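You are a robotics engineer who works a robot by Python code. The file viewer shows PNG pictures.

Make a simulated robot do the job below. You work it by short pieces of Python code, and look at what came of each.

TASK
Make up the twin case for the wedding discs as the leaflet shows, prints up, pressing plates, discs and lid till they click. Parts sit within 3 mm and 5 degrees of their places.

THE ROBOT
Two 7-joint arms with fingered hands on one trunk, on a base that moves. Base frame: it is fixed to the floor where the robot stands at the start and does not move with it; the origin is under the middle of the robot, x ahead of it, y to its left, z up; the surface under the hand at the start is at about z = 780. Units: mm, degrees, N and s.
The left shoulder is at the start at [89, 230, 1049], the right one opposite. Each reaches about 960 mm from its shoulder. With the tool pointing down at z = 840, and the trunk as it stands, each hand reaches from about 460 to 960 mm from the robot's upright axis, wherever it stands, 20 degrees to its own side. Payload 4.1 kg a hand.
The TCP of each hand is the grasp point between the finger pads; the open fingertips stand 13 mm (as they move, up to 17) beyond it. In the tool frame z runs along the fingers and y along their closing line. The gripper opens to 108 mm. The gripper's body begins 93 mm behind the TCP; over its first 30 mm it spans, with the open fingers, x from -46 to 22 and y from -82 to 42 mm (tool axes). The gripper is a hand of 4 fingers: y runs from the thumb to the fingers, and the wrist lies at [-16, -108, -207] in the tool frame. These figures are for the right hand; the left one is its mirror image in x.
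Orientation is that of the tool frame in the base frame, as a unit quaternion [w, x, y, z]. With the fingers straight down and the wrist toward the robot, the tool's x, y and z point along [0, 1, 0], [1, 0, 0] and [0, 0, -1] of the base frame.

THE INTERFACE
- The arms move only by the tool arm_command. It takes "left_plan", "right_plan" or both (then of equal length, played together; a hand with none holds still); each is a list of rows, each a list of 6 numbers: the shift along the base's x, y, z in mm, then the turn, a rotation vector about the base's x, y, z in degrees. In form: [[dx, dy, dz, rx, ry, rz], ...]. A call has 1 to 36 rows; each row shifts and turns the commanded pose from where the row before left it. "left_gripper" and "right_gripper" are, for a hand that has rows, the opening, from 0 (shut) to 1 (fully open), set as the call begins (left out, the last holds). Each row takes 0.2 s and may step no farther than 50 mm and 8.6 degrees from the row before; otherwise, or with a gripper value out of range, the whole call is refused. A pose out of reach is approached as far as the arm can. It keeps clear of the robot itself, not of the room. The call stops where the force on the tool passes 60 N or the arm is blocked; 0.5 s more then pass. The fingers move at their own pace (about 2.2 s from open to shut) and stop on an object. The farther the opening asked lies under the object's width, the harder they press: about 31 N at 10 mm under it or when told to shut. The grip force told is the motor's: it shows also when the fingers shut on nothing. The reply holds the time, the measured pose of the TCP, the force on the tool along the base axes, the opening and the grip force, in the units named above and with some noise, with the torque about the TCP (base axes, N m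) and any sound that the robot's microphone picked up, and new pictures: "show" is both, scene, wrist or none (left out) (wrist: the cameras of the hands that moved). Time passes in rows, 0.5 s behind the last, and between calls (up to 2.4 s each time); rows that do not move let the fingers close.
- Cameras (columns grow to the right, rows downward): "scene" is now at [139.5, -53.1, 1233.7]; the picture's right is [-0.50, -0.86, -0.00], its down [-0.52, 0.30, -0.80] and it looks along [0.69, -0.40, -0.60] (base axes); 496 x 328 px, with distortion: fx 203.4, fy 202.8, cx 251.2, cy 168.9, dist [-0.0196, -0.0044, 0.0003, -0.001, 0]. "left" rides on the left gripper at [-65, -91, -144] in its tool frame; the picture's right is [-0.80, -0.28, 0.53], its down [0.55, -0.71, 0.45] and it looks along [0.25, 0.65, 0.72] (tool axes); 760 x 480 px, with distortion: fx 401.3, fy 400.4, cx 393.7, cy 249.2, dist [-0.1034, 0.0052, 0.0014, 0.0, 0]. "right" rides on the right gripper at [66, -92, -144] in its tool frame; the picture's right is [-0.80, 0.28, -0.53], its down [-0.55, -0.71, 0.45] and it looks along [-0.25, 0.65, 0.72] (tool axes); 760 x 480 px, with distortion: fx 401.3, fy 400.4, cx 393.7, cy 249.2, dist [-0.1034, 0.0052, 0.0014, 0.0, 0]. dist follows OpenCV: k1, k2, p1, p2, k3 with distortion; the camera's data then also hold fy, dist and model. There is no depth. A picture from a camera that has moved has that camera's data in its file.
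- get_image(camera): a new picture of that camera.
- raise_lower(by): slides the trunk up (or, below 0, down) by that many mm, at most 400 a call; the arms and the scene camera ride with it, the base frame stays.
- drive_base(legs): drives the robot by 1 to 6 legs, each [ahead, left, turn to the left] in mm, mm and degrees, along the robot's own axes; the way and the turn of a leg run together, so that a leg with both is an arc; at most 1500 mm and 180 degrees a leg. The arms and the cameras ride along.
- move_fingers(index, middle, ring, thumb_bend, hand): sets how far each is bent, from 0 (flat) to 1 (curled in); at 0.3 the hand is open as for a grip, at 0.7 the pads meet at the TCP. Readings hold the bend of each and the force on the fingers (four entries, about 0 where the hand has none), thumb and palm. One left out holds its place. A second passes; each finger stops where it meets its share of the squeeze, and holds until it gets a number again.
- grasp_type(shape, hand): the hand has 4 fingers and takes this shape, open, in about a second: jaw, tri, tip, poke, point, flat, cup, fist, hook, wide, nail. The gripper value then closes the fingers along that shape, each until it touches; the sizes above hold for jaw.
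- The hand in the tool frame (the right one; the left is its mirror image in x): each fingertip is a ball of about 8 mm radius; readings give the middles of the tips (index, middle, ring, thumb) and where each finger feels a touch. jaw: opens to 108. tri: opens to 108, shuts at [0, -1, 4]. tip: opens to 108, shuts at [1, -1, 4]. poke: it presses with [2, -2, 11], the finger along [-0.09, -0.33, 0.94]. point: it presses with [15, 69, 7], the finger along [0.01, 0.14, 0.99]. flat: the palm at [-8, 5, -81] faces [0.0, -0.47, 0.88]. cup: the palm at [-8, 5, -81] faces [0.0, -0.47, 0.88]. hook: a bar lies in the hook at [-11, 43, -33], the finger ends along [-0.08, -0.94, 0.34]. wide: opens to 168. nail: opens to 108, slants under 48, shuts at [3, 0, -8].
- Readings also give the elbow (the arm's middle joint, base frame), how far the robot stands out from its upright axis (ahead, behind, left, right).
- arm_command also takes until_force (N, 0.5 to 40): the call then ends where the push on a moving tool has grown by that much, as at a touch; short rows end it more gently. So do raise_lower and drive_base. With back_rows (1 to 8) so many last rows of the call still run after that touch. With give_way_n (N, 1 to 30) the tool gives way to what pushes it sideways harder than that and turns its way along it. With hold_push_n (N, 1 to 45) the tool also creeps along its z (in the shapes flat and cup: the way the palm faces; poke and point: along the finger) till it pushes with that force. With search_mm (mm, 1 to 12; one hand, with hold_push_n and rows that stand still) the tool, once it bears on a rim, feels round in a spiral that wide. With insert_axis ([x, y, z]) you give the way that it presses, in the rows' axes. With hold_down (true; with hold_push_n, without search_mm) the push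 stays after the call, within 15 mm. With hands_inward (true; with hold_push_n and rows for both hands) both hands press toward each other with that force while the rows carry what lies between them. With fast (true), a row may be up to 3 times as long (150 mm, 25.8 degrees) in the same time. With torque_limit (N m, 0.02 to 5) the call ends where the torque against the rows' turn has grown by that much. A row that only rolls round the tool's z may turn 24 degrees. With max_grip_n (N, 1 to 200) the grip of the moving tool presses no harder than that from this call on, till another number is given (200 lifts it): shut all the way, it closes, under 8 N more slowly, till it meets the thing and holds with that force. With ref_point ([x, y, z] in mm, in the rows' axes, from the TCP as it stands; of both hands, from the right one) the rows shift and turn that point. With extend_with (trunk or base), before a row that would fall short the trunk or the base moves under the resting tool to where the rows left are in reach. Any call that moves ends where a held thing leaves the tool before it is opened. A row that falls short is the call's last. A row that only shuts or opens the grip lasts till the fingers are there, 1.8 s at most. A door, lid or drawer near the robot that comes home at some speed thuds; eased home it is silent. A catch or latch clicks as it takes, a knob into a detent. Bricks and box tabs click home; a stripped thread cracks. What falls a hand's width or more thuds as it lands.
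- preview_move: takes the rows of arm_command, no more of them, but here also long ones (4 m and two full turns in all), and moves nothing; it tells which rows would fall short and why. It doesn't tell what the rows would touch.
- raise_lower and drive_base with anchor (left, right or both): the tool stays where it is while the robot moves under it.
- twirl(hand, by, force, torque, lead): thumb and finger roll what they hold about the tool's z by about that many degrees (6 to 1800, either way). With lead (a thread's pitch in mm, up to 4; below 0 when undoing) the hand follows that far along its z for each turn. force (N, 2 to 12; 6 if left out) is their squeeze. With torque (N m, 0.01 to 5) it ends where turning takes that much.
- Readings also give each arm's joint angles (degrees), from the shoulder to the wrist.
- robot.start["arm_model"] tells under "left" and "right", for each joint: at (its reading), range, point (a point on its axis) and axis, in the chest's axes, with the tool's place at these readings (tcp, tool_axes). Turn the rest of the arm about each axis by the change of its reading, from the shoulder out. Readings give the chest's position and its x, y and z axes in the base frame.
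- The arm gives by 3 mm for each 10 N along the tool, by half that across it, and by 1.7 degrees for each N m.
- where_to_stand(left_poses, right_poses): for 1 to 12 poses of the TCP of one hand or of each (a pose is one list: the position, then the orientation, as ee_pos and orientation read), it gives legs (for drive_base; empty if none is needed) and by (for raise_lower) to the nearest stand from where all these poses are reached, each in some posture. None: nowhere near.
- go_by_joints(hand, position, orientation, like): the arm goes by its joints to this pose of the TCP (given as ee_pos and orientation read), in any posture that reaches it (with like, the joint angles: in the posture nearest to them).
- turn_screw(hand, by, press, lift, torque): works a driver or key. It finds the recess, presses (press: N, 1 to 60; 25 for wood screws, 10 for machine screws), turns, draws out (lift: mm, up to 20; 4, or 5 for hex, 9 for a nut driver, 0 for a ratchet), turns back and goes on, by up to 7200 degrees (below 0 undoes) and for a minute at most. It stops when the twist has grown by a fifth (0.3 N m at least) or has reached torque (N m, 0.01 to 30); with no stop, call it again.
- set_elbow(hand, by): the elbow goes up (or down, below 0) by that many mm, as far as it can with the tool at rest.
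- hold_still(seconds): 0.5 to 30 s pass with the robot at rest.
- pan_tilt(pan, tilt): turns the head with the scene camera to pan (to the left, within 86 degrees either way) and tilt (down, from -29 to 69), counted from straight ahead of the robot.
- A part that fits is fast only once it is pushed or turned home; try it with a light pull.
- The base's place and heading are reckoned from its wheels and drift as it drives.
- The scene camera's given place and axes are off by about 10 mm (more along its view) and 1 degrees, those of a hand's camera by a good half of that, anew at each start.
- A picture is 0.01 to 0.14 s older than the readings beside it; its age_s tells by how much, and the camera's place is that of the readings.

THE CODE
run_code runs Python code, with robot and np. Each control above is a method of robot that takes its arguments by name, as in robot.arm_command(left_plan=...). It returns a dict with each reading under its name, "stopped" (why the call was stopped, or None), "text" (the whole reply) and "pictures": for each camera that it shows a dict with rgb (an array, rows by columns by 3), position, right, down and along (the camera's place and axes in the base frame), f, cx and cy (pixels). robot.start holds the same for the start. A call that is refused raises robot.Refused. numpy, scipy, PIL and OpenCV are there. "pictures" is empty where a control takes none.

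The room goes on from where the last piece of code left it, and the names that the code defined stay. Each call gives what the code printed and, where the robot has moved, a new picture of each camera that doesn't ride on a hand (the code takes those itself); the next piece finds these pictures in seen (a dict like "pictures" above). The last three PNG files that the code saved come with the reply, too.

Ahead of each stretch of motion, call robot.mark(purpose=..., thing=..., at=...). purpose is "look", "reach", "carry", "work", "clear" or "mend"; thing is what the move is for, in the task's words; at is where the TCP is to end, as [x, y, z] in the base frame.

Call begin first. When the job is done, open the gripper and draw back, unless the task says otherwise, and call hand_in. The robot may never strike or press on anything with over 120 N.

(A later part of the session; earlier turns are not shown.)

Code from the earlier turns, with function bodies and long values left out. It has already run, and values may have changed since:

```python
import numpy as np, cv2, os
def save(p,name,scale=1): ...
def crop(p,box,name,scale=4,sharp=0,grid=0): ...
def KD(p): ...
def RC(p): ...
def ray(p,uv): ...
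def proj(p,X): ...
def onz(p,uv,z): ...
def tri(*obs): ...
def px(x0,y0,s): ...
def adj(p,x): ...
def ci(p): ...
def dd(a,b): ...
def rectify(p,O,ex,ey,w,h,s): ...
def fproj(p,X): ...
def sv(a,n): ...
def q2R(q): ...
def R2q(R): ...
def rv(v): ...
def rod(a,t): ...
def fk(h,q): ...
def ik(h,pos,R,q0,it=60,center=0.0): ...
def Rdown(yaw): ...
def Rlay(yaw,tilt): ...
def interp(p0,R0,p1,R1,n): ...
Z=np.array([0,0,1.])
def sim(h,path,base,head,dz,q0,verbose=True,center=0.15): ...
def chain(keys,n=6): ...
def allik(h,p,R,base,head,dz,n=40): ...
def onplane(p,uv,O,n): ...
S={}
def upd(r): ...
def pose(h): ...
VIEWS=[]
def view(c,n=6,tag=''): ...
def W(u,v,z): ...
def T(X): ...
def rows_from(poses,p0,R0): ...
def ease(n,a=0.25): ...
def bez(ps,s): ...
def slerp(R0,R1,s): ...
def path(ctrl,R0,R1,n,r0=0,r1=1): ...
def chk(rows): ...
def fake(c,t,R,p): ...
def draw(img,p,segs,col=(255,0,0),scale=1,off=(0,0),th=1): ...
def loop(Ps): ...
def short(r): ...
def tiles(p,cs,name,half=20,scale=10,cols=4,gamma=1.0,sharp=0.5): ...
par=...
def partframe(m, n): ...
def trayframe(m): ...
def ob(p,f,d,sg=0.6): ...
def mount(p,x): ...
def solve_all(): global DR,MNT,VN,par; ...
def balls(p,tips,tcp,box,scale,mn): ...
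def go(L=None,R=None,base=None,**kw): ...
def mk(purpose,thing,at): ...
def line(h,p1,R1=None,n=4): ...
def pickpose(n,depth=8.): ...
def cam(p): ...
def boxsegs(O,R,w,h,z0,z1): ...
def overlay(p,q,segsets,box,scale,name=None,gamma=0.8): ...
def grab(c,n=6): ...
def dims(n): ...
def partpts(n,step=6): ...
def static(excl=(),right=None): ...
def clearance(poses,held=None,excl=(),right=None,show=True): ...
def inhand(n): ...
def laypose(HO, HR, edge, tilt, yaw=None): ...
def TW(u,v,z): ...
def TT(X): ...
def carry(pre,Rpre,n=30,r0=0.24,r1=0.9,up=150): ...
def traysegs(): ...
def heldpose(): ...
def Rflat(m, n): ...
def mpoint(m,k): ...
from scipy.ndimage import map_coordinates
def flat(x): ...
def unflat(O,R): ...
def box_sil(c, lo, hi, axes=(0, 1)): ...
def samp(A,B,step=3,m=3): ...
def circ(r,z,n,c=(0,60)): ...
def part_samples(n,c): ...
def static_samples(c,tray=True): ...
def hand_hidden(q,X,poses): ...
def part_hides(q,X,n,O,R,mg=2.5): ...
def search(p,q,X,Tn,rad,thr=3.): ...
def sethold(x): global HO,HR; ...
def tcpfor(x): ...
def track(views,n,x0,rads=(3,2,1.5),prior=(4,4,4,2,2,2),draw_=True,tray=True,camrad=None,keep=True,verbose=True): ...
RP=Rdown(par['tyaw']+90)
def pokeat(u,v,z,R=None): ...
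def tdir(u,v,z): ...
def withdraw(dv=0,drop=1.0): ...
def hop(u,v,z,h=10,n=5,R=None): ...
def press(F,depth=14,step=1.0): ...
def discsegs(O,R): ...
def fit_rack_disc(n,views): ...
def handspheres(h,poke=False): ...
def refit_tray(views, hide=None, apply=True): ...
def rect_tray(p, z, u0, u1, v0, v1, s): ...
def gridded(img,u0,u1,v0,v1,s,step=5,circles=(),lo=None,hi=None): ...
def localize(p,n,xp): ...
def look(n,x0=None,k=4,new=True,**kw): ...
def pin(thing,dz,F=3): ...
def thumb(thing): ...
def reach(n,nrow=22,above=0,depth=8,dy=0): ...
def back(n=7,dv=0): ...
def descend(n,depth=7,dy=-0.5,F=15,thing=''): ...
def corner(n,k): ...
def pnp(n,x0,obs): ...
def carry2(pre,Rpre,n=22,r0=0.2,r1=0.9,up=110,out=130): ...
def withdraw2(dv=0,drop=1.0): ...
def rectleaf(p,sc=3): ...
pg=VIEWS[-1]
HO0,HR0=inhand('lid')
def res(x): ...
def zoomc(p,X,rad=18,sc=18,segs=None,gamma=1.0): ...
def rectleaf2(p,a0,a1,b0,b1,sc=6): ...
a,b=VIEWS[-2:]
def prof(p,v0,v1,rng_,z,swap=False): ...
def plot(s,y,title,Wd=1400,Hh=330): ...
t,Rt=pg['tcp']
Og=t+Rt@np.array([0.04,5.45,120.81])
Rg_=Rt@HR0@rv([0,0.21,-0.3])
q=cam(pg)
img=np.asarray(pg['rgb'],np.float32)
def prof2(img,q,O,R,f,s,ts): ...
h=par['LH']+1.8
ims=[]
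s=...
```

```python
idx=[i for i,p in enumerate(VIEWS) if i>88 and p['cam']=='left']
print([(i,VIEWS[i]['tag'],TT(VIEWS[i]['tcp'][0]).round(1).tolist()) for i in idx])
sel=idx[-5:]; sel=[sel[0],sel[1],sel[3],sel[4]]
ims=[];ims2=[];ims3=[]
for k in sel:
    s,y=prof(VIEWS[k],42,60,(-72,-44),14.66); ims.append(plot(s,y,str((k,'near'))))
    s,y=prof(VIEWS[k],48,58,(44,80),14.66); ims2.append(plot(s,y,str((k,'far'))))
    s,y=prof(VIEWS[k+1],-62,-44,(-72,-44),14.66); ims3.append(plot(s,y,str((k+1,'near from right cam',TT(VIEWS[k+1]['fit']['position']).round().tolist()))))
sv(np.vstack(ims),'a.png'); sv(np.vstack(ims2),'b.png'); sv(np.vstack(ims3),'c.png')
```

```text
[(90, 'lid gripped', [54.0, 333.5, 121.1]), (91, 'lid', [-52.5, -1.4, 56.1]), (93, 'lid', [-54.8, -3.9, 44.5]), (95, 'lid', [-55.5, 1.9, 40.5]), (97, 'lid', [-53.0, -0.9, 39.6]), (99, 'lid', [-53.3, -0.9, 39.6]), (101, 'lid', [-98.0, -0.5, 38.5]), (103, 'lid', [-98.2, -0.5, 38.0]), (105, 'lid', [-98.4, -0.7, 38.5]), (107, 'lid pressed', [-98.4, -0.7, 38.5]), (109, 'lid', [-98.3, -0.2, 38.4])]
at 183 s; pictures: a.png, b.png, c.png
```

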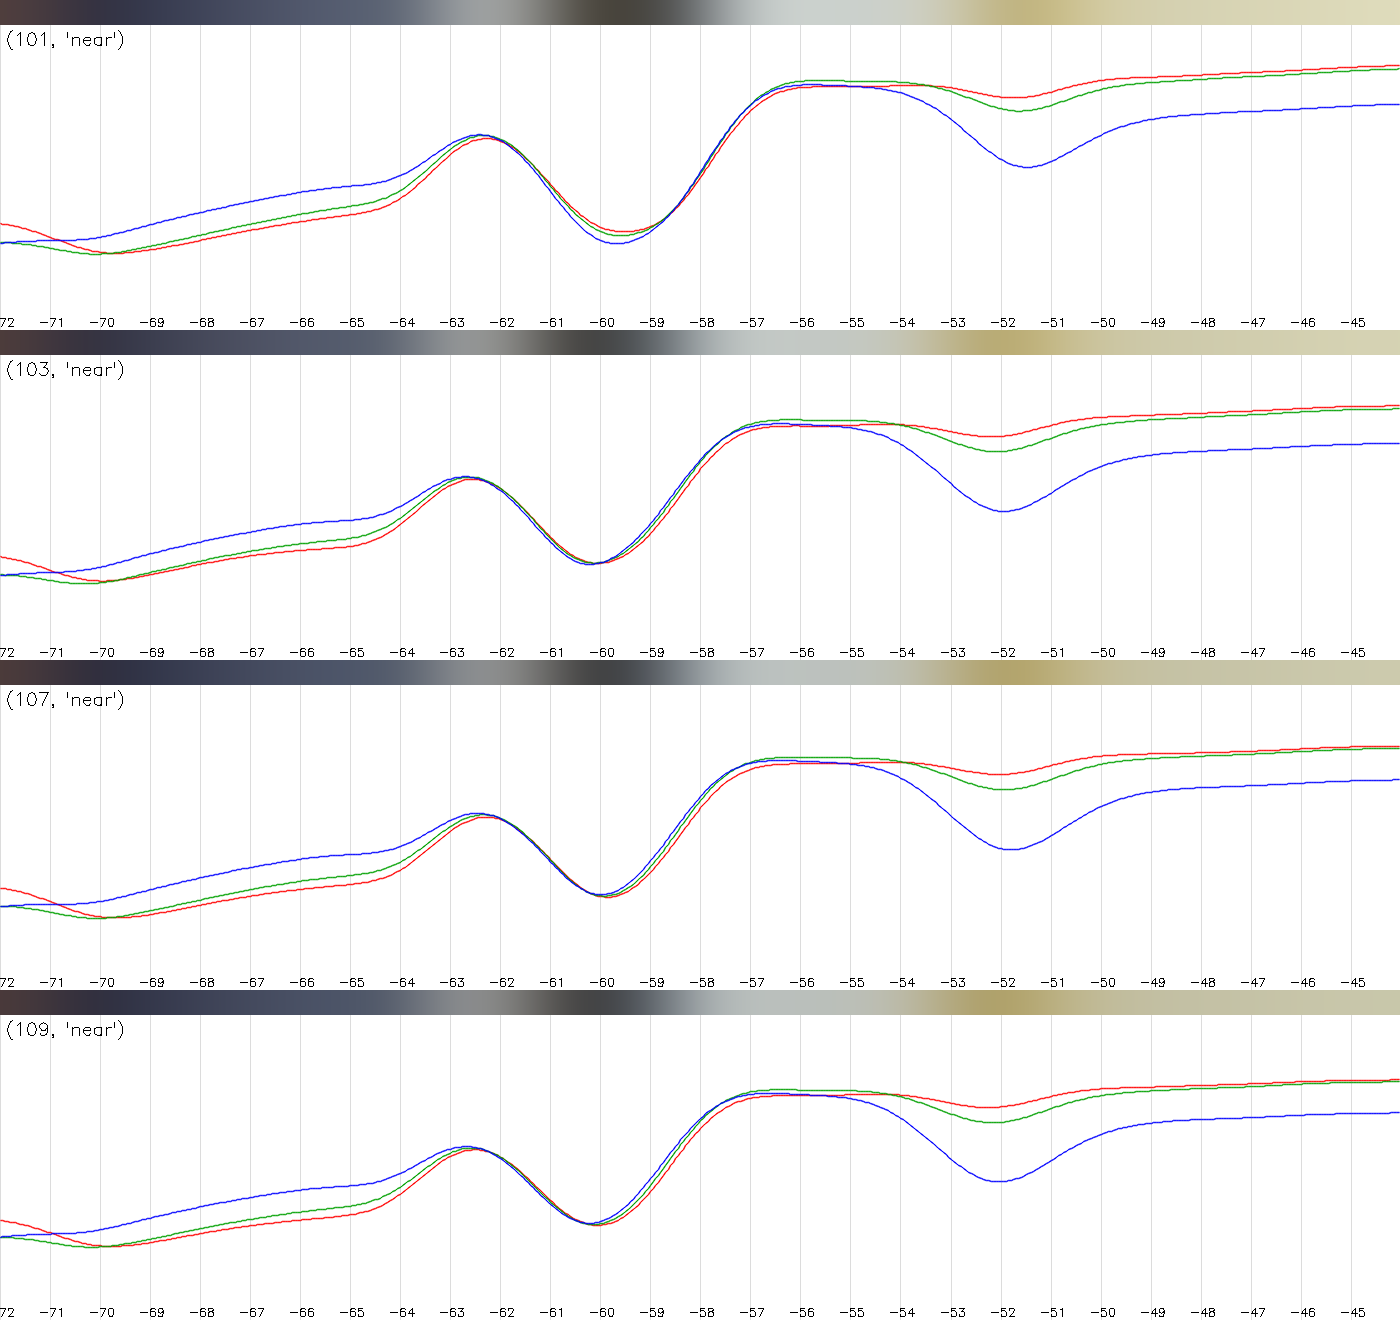

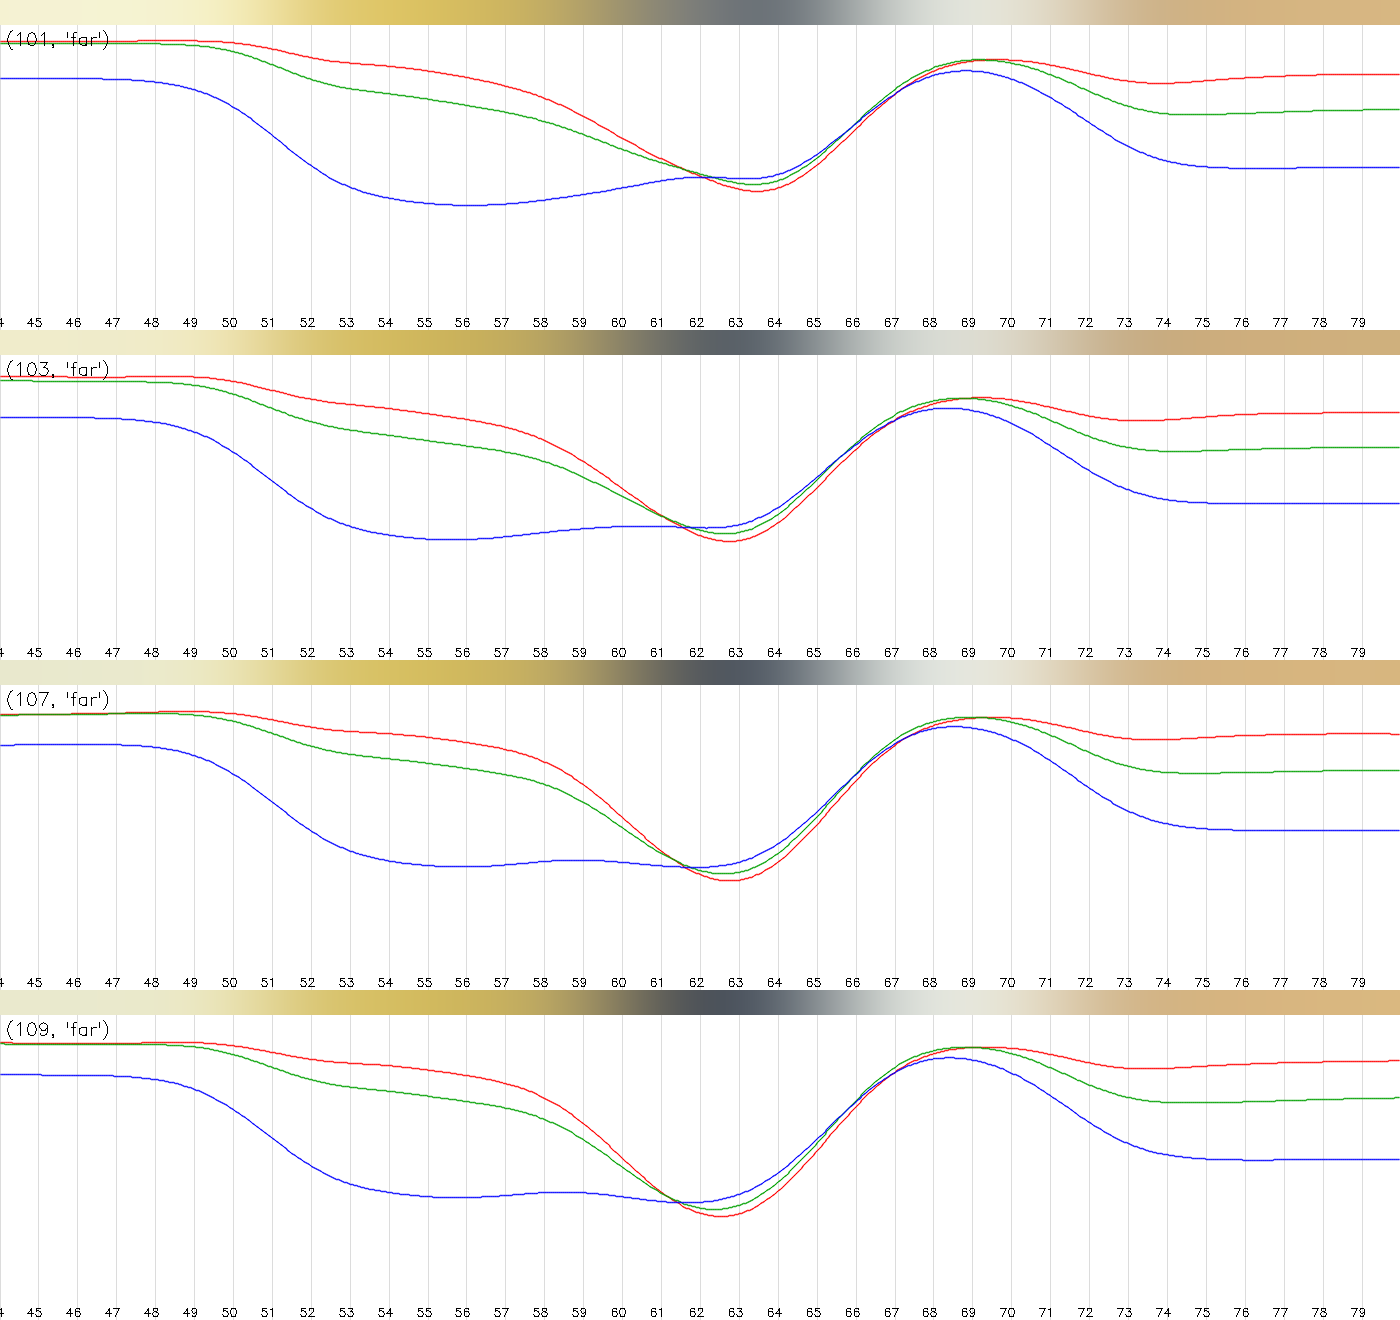

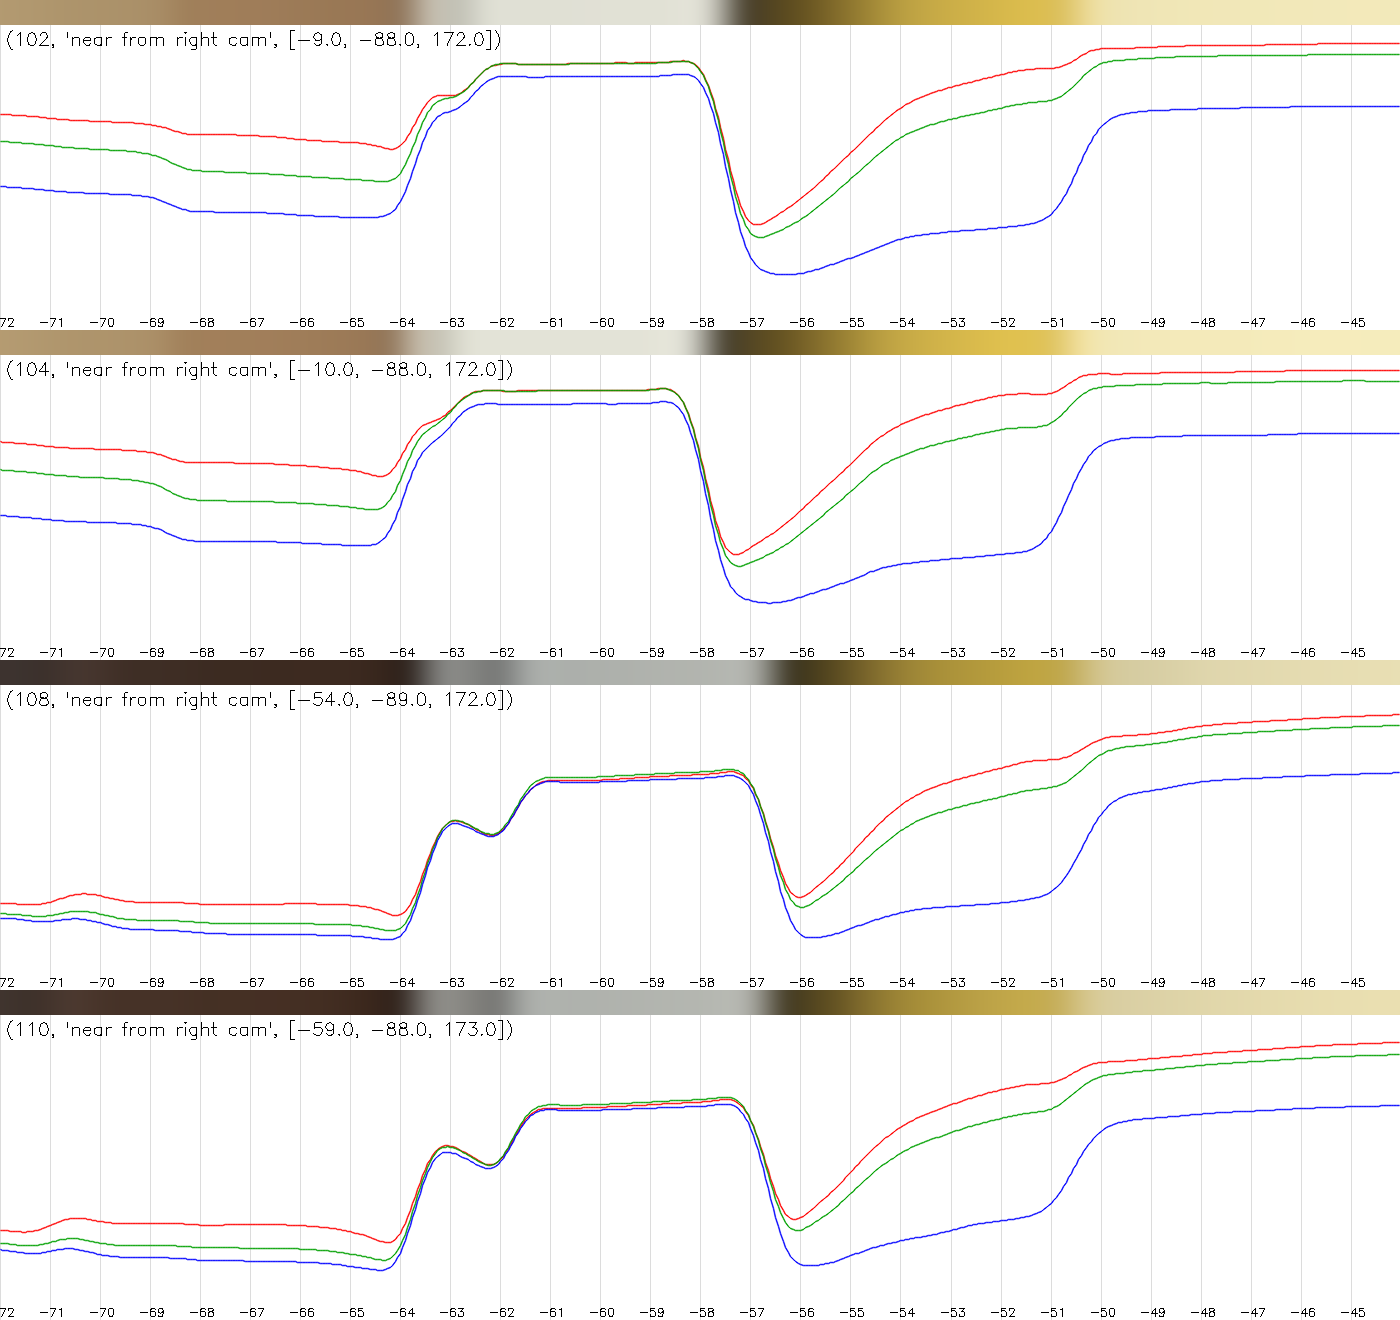

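```python
BC=np.array([2.0,-0.5,3.6])
pr,Rr=pose('right'); g=TW(64.7+8+4.5,-38,16.0)-RP@BC
Hp=path([pr,pr+Z*16+tdir(5,-2,0),g+Z*30+tdir(-4,0,0),g+Z*18+tdir(3,0,0),g],Rr,RP,8)
print([TT(p+RP@BC).round(1).tolist() for p,_ in Hp])
mk('reach','lid',g)
r=go(R=Hp+[Hp[-1]])
t,R=pose('right'); bc=TT(t+R@np.array(S['right_fingertips'][0])); print('ball',bc,S['right_fingertips'][0])
x=look('lid',x0=[64.4,-0.3,12.1,0,0,0],rads=(2,1.5,1.2),prior=(2,1,2,1,1,1),k=8)
```

```text
[[-1.5, -2.8, 29.9], [11.5, -8.7, 35.8], [32.1, -18.1, 39.2], [52.3, -27.1, 38.9], [67.6, -33.7, 35.2], [75.9, -37.1, 28.4], [77.7, -38.0, 20.2], [77.2, -38.0, 16.0]]
t 185.4 stopped: None
left uvz [ 512.12 -349.15  830.7 ] F [0.4, -1.1, 0.5] M [-0.03, 0.01, 0.02] gap 8.5 0.1 [0.1, 0.0, 0.0, 0.1, 0.1, 0.0] q [97.6, 16.9, -97.4, 109.6, -125.1, 80.8, 120.1]
right uvz [ 690.55 -386.85  810.7 ] F [0.8, -0.5, 0.3] M [0.0, -0.02, 0.01] gap 0.2 0.0 [0.1, 0.0, 0.0, 0.0, 0.1, 0.0] q [56.9, 32.7, -39.9, 80.8, 86.0, -78.8, -43.9]
>> right joints allow a turn about the tool's z of: [130.0, -60.0]
ball [ 76.33 -39.41  15.95] [3.7, -0.4, 2.5]
left loc scores [104, 104, 104, 104, 104, 101, 96, 66, 54] [ 0.35  1.37  0.54 -0.03  0.03  0.02]
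right loc scores [101, 101, 100, 76, 75, 73, 55, 53, 47] [-0.33  1.1  -0.51 -0.11  0.08 -0.06]
pose u,v,z,yaw,tilt,roll [64.42 -0.83 12.45 -0.11  0.12  0.13] cams [[0.12, 1.25, 1.18, -0.05, 0.1, 0.0], [-0.12, 1.09, -0.52, -0.08, 0.13, -0.09]]
n, median err, inliers [(134, 0.13, 133), (126, 0.16, 116), (153, 0.19, 145), (134, 0.19, 128)]
at 185 s; pictures: scene, a.png, b.png
```

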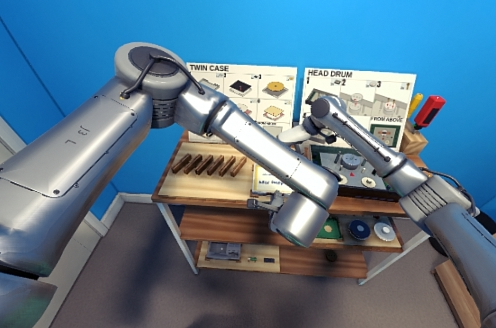

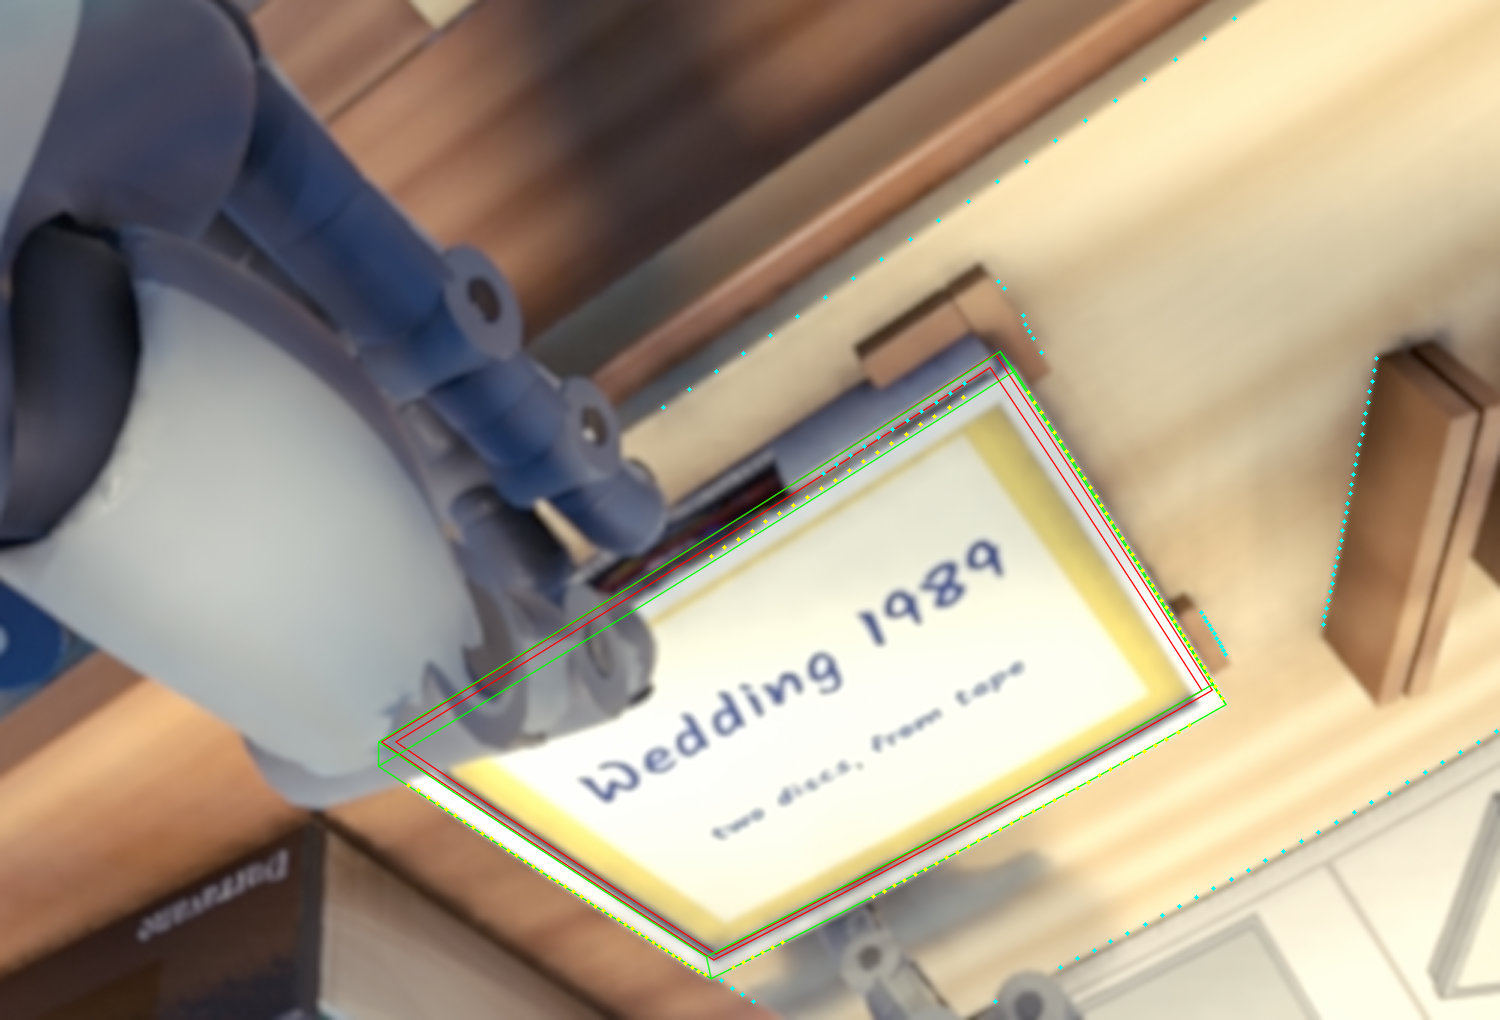

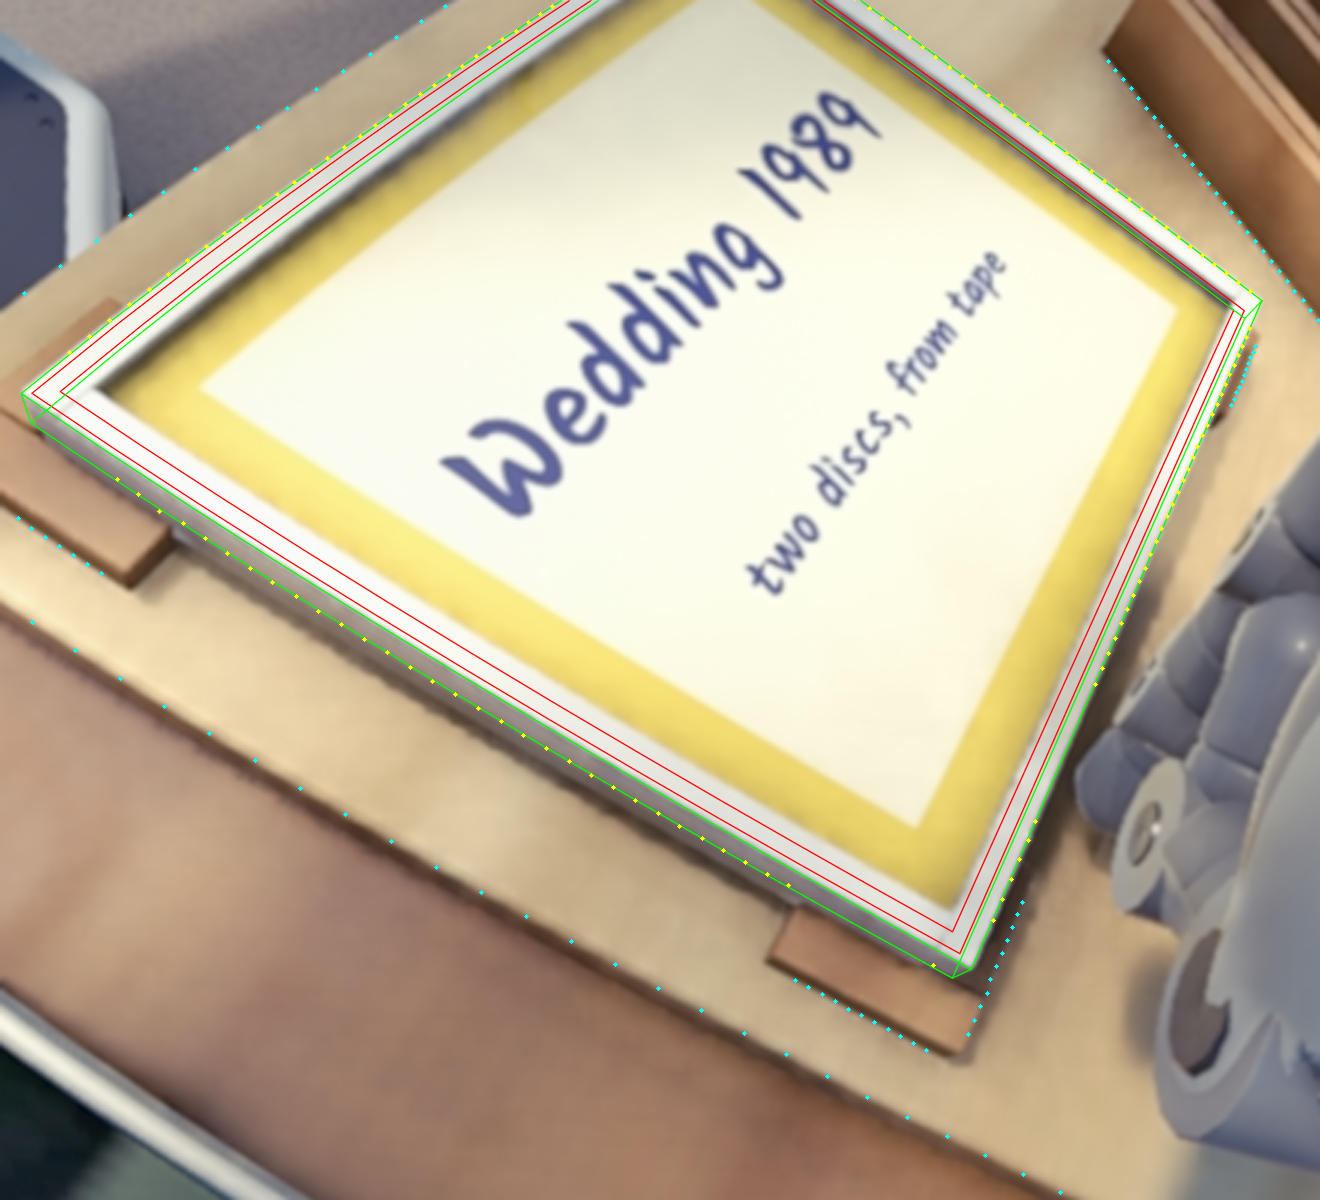

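```python
t,R=pose('right'); d=tdir(-1,0,0)
mk('work','lid',t+d*6)
r=upd(robot.arm_command(right_plan=[list(d)+[0,0,0]]*10,until_force=3)); short(r)
t,R=pose('right'); bc=TT(t+R@np.array(S['right_fingertips'][0])); print('ball',bc,S['right_fingertips'][0],'F uvz',T(np.array(S['right_ft_force'])))
x=look('lid',x0=[63.6,-0.3,12.1,0,0,0],rads=(2.5,1.5,1.2),prior=(2,1,2,1,1,1),k=8)
a,b=VIEWS[-2:]
ims=[]
for k in (-4,-2):
    s,y=prof(VIEWS[k],42,60,(-72,-44),14.66); ims.append(plot(s,y,str((k,'near'))))
for k in (-3,-1):
    s,y=prof(VIEWS[k],-50,-30,(-72,-44),14.66); ims.append(plot(s,y,str((k,'near right cam'))))
sv(np.vstack(ims),'c.png')
```

```text
t 187.6 stopped: stopped in row 8 (right hand): the force on the tool changed by as much as was asked; the commanded pose now lies on the row's line, as far along as the tool got
left uvz [ 512.24 -349.22  830.5 ] F [1.1, 0.5, -0.3] M [0.0, 0.01, 0.0] gap 8.5 0.0 [0.0, 0.0, 0.0, 0.0, 0.0, 0.1] q [97.6, 16.9, -97.4, 109.6, -125.1, 80.8, 120.1]
right uvz [ 686.15 -386.27  810.1 ] F [2.1, -0.2, 1.4] M [0.01, 0.0, 0.01] gap 0.2 0.0 [1.2, 0.0, 0.1, 0.1, 0.1, 0.0] q [56.2, 33.2, -39.8, 82.7, 85.7, -78.7, -42.9]
>> right joints allow a turn about the tool's z of: [130.0, -70.0]
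>> stopped in row 8 (right hand): the force on the tool changed by as much as was asked; the commanded pose now lies on the row's line, as far along as the tool got
right_touch [[9.1, 1.5, -0.4], None, None, None]
ball [ 73.63 -37.51  14.44] [2.0, 0.9, 3.4] F uvz [2.08 0.35 1.4 ]
left loc scores [103, 103, 103, 102, 102, 100, 99, 65, 64] [ 0.47  1.24  0.56 -0.03  0.02  0.04]
right loc scores [104, 104, 104, 104, 84, 84, 76, 75, 48] [-0.57  1.76  0.85 -0.03  0.02 -0.03]
pose u,v,z,yaw,tilt,roll [64.35 -0.85 12.38 -0.14  0.13  0.15] cams [[0.21, 1.17, 1.19, -0.05, 0.08, 0.02], [-0.45, 1.76, 0.83, -0.0, 0.06, -0.06]]
n, median err, inliers [(133, 0.13, 130), (127, 0.2, 112), (147, 0.21, 128), (139, 0.19, 131)]
at 188 s; pictures: scene, a.png, b.png, c.png
```

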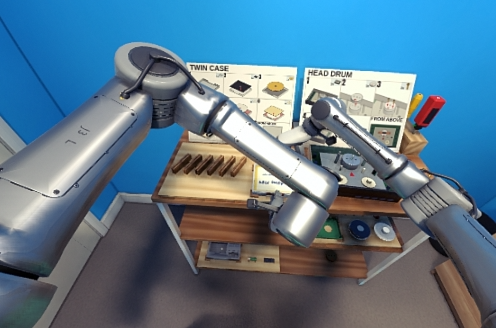

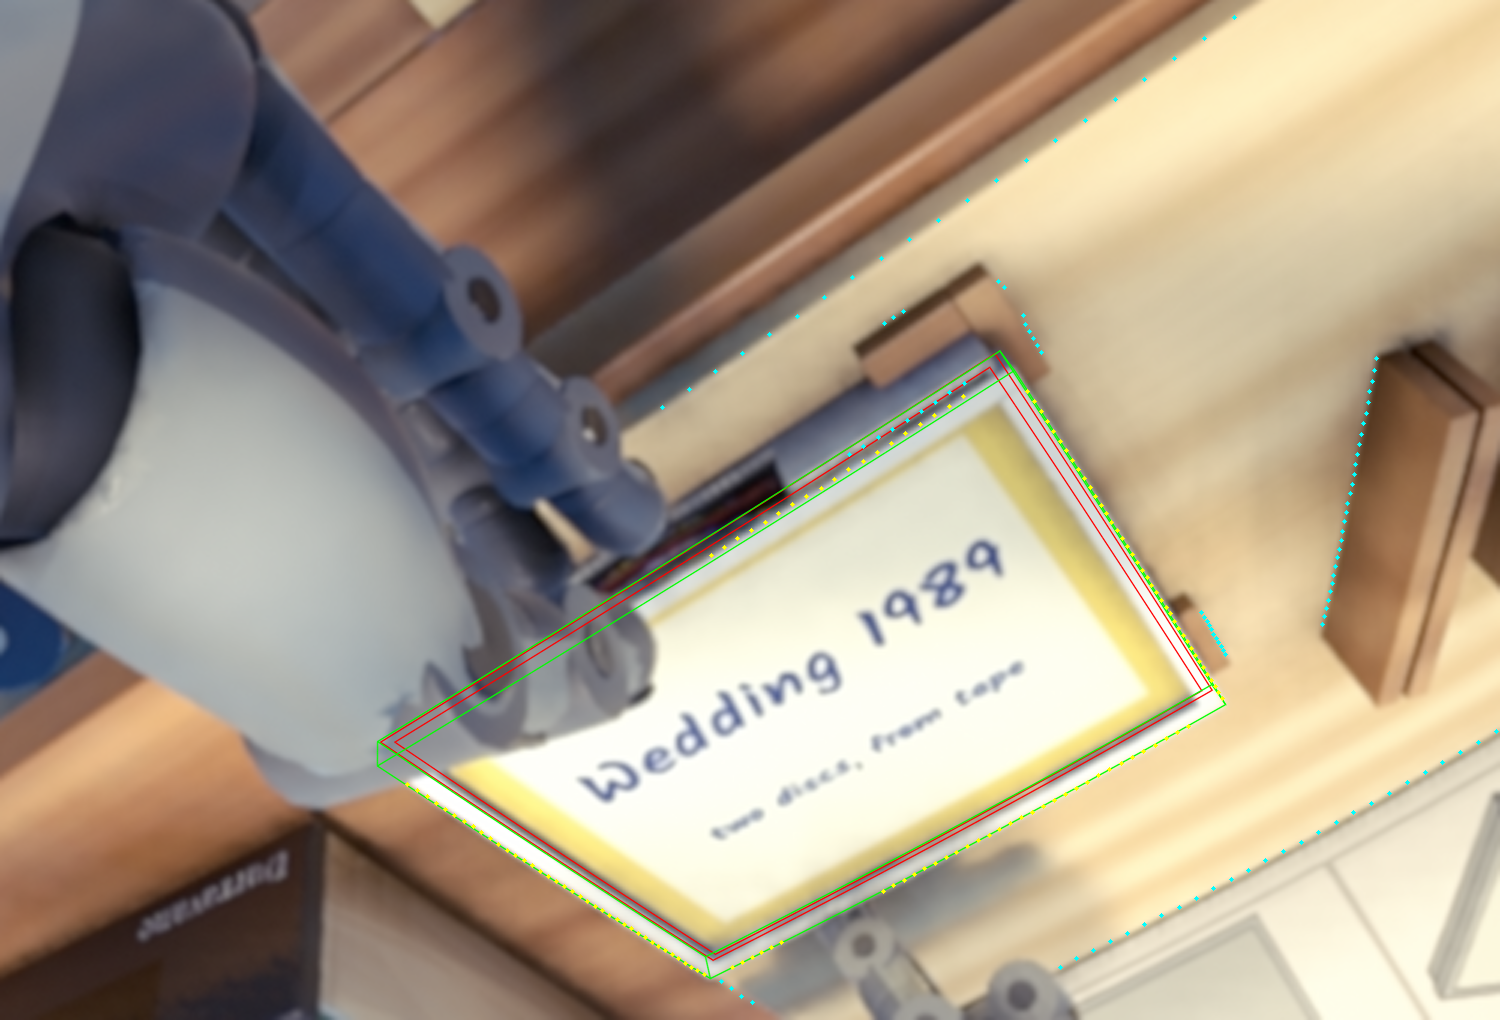

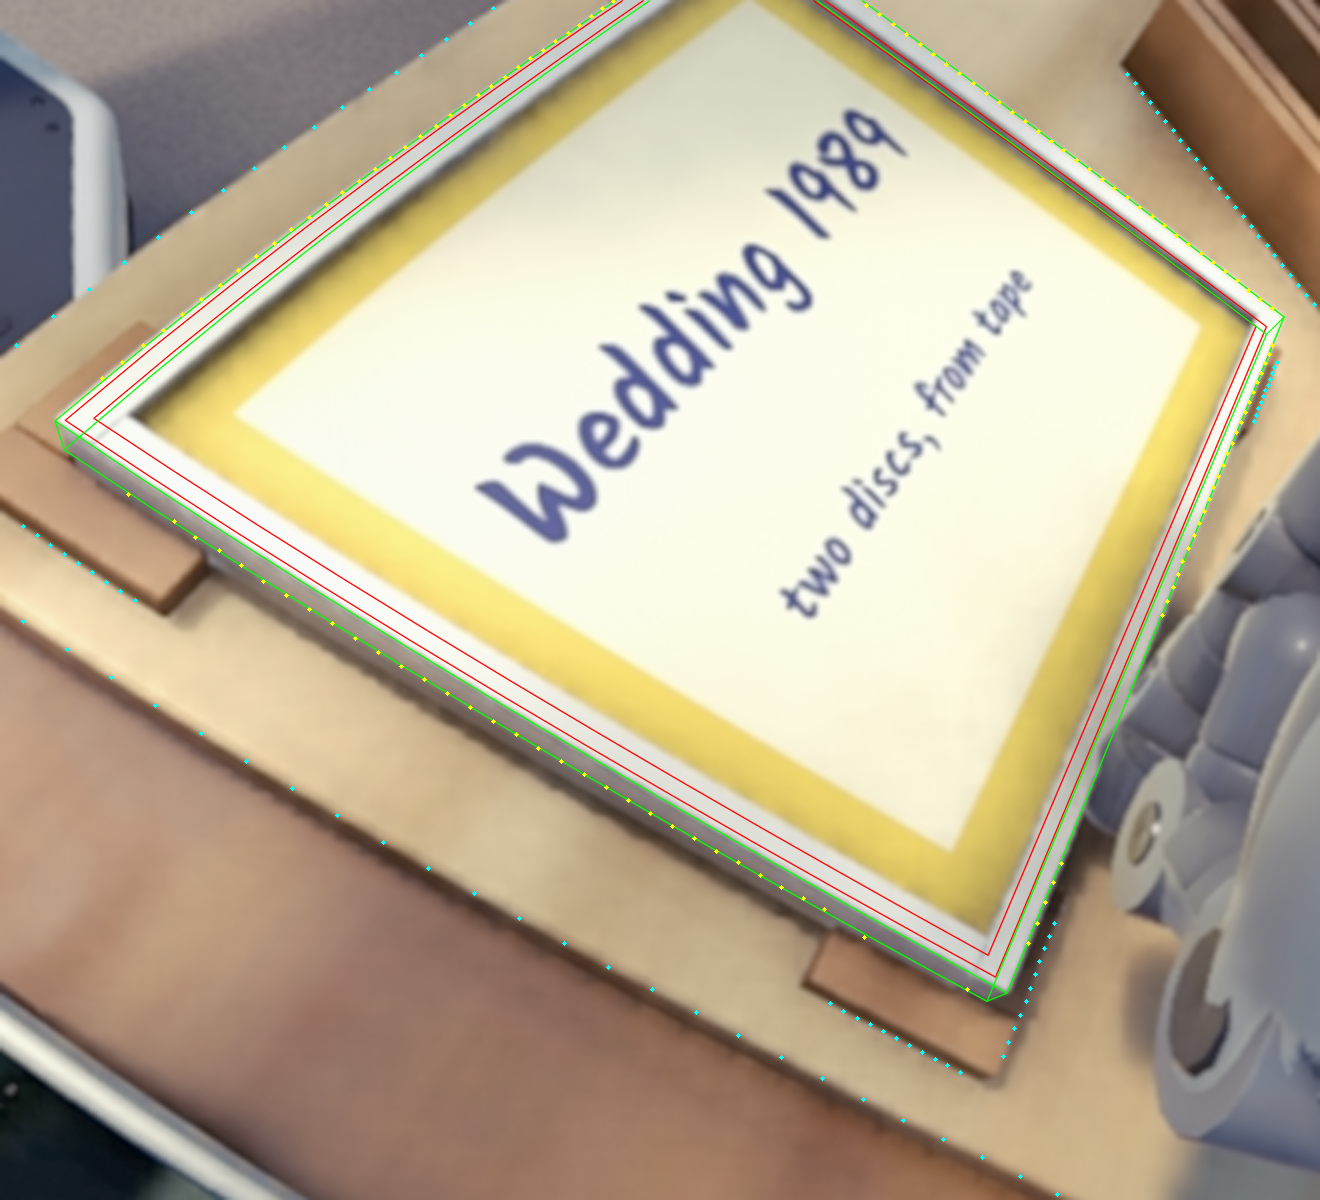

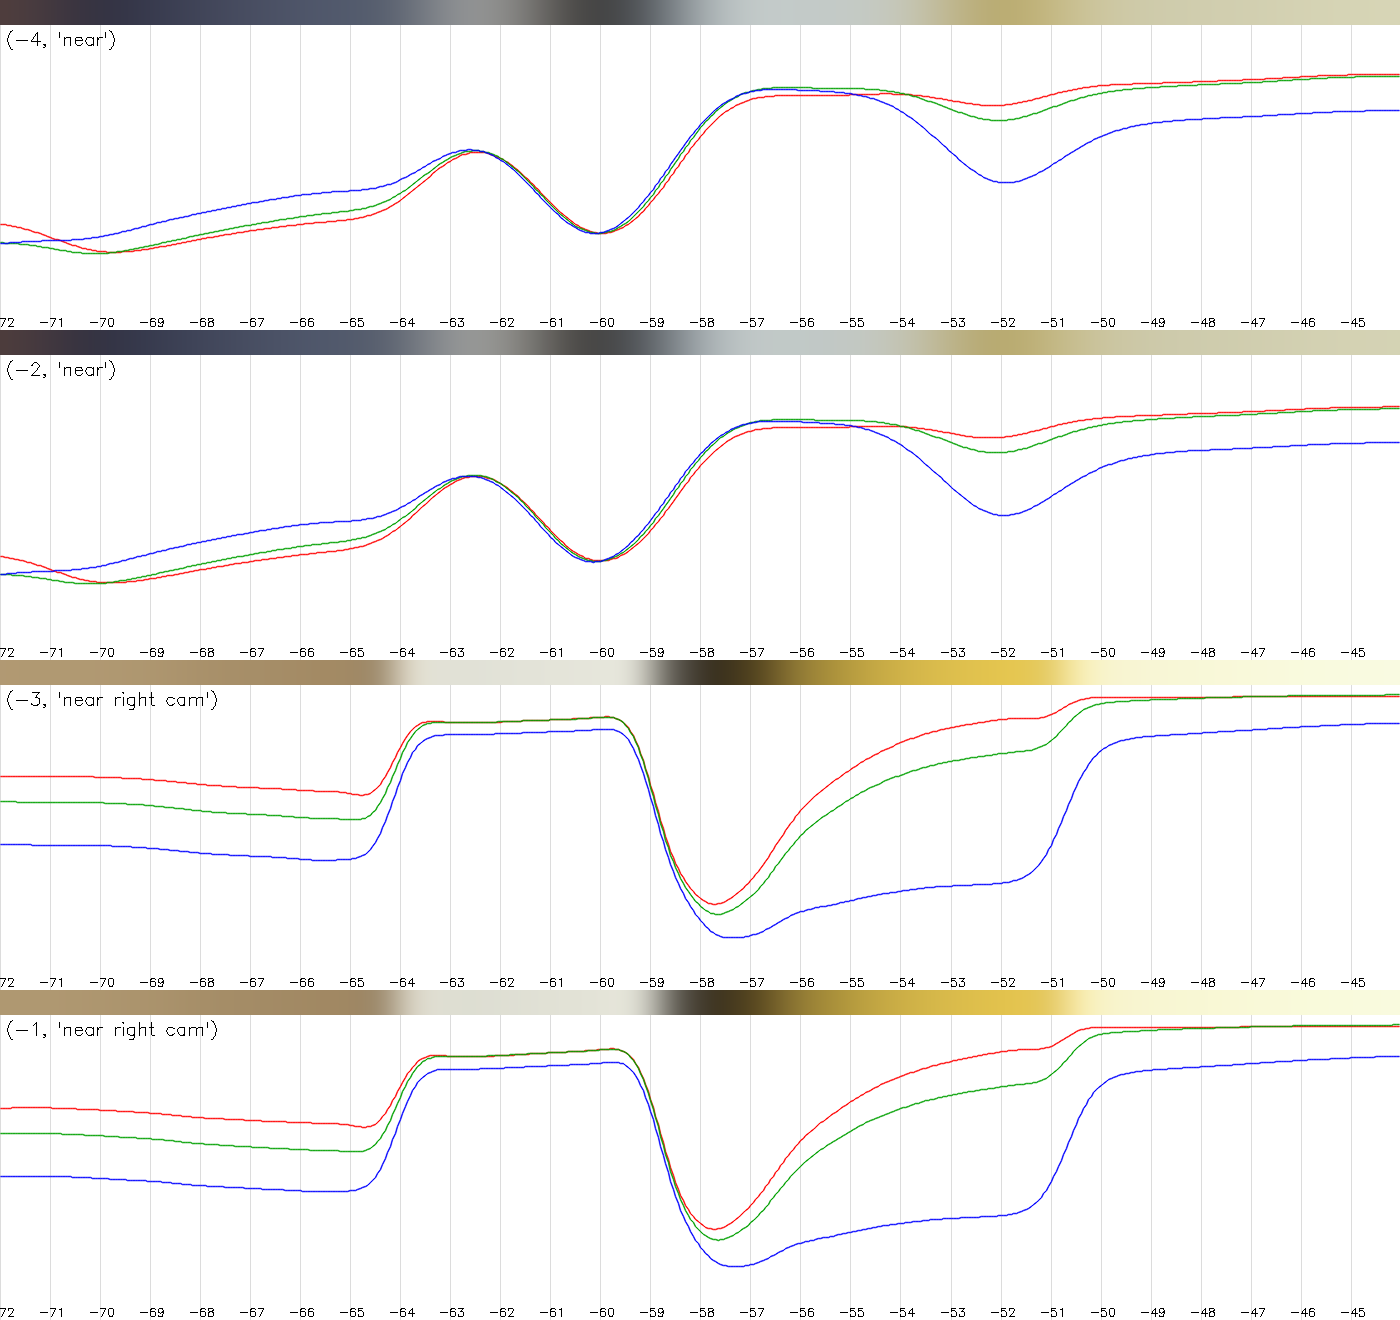

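```python
t,R=pose('right'); d=tdir(-0.15,0,1.0)
mk('work','lid',t+d*4)
r=upd(robot.arm_command(right_plan=[list(d*4/3)+[0,0,0]]*3+[[0]*6]*2)); short(r)
t,R=pose('right'); bc=TT(t+R@np.array(S['right_fingertips'][0])); print('ball',bc,S['right_fingertips'][0],'F uvz',T(np.array(S['right_ft_force'])))
a0,b0=VIEWS[-2:]
x=look('lid',x0=[64.2,-0.7,14,0,-0.8,0],rads=(3,2,1.5,1.2),prior=(2,1,3,1,1,1),k=8,tray=False)
a,b=VIEWS[-2:]
ims=[]
for p in (a0,a):
    s,y=prof(p,48,58,(44,84),14.66); ims.append(plot(s,y,'far, left cam'))
for p in (b0,b):
    s,y=prof(p,20,34,(-92,-52),14.66,swap=True); ims.append(plot(s,y,'right side, right cam'))
sv(np.vstack(ims),'c.png')
```

```text
t 188.9 stopped: None
left uvz [ 512.31 -349.1   830.5 ] F [0.2, 0.4, -0.1] M [-0.01, 0.0, 0.0] gap 8.5 0.0 [0.0, 0.0, 0.0, 0.0, 0.1, 0.0] q [97.6, 16.9, -97.4, 109.6, -125.1, 80.8, 120.1]
right uvz [ 684.01 -387.16  813.1 ] F [3.7, -0.9, 0.9] M [0.0, -0.01, -0.02] gap 0.2 0.0 [2.8, 0.1, 0.0, 0.0, 0.0, 0.0] q [56.2, 33.5, -39.7, 83.3, 85.8, -78.9, -42.4]
>> right joints allow a turn about the tool's z of: [130.0, -70.0]
right_touch [[7.9, 2.1, 2.3], None, None, None]
ball [ 70.89 -38.69  17.64] [2.6, 0.6, 3.2] F uvz [3.81 0.09 0.9 ]
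left loc scores [103, 103, 103, 103, 103, 101, 101, 65, 64] [ 0.46  1.09  0.54 -0.03  0.03  0.05]
right loc scores [111, 111, 111, 86, 85, 66, 59, 57, 28] [ 0.01  1.4  -0.88 -0.15  0.03 -0.05]
pose u,v,z,yaw,tilt,roll [64.14 -1.   15.06 -0.2  -1.12  0.18] cams [[0.18, 0.98, 1.09, -0.03, 0.07, 0.02], [0.13, 1.4, -0.9, -0.13, 0.05, -0.07]]
n, median err, inliers [(133, 0.13, 128), (118, 0.21, 101), (145, 0.18, 131), (125, 0.16, 122)]
at 189 s; pictures: scene, a.png, b.png, c.png
```

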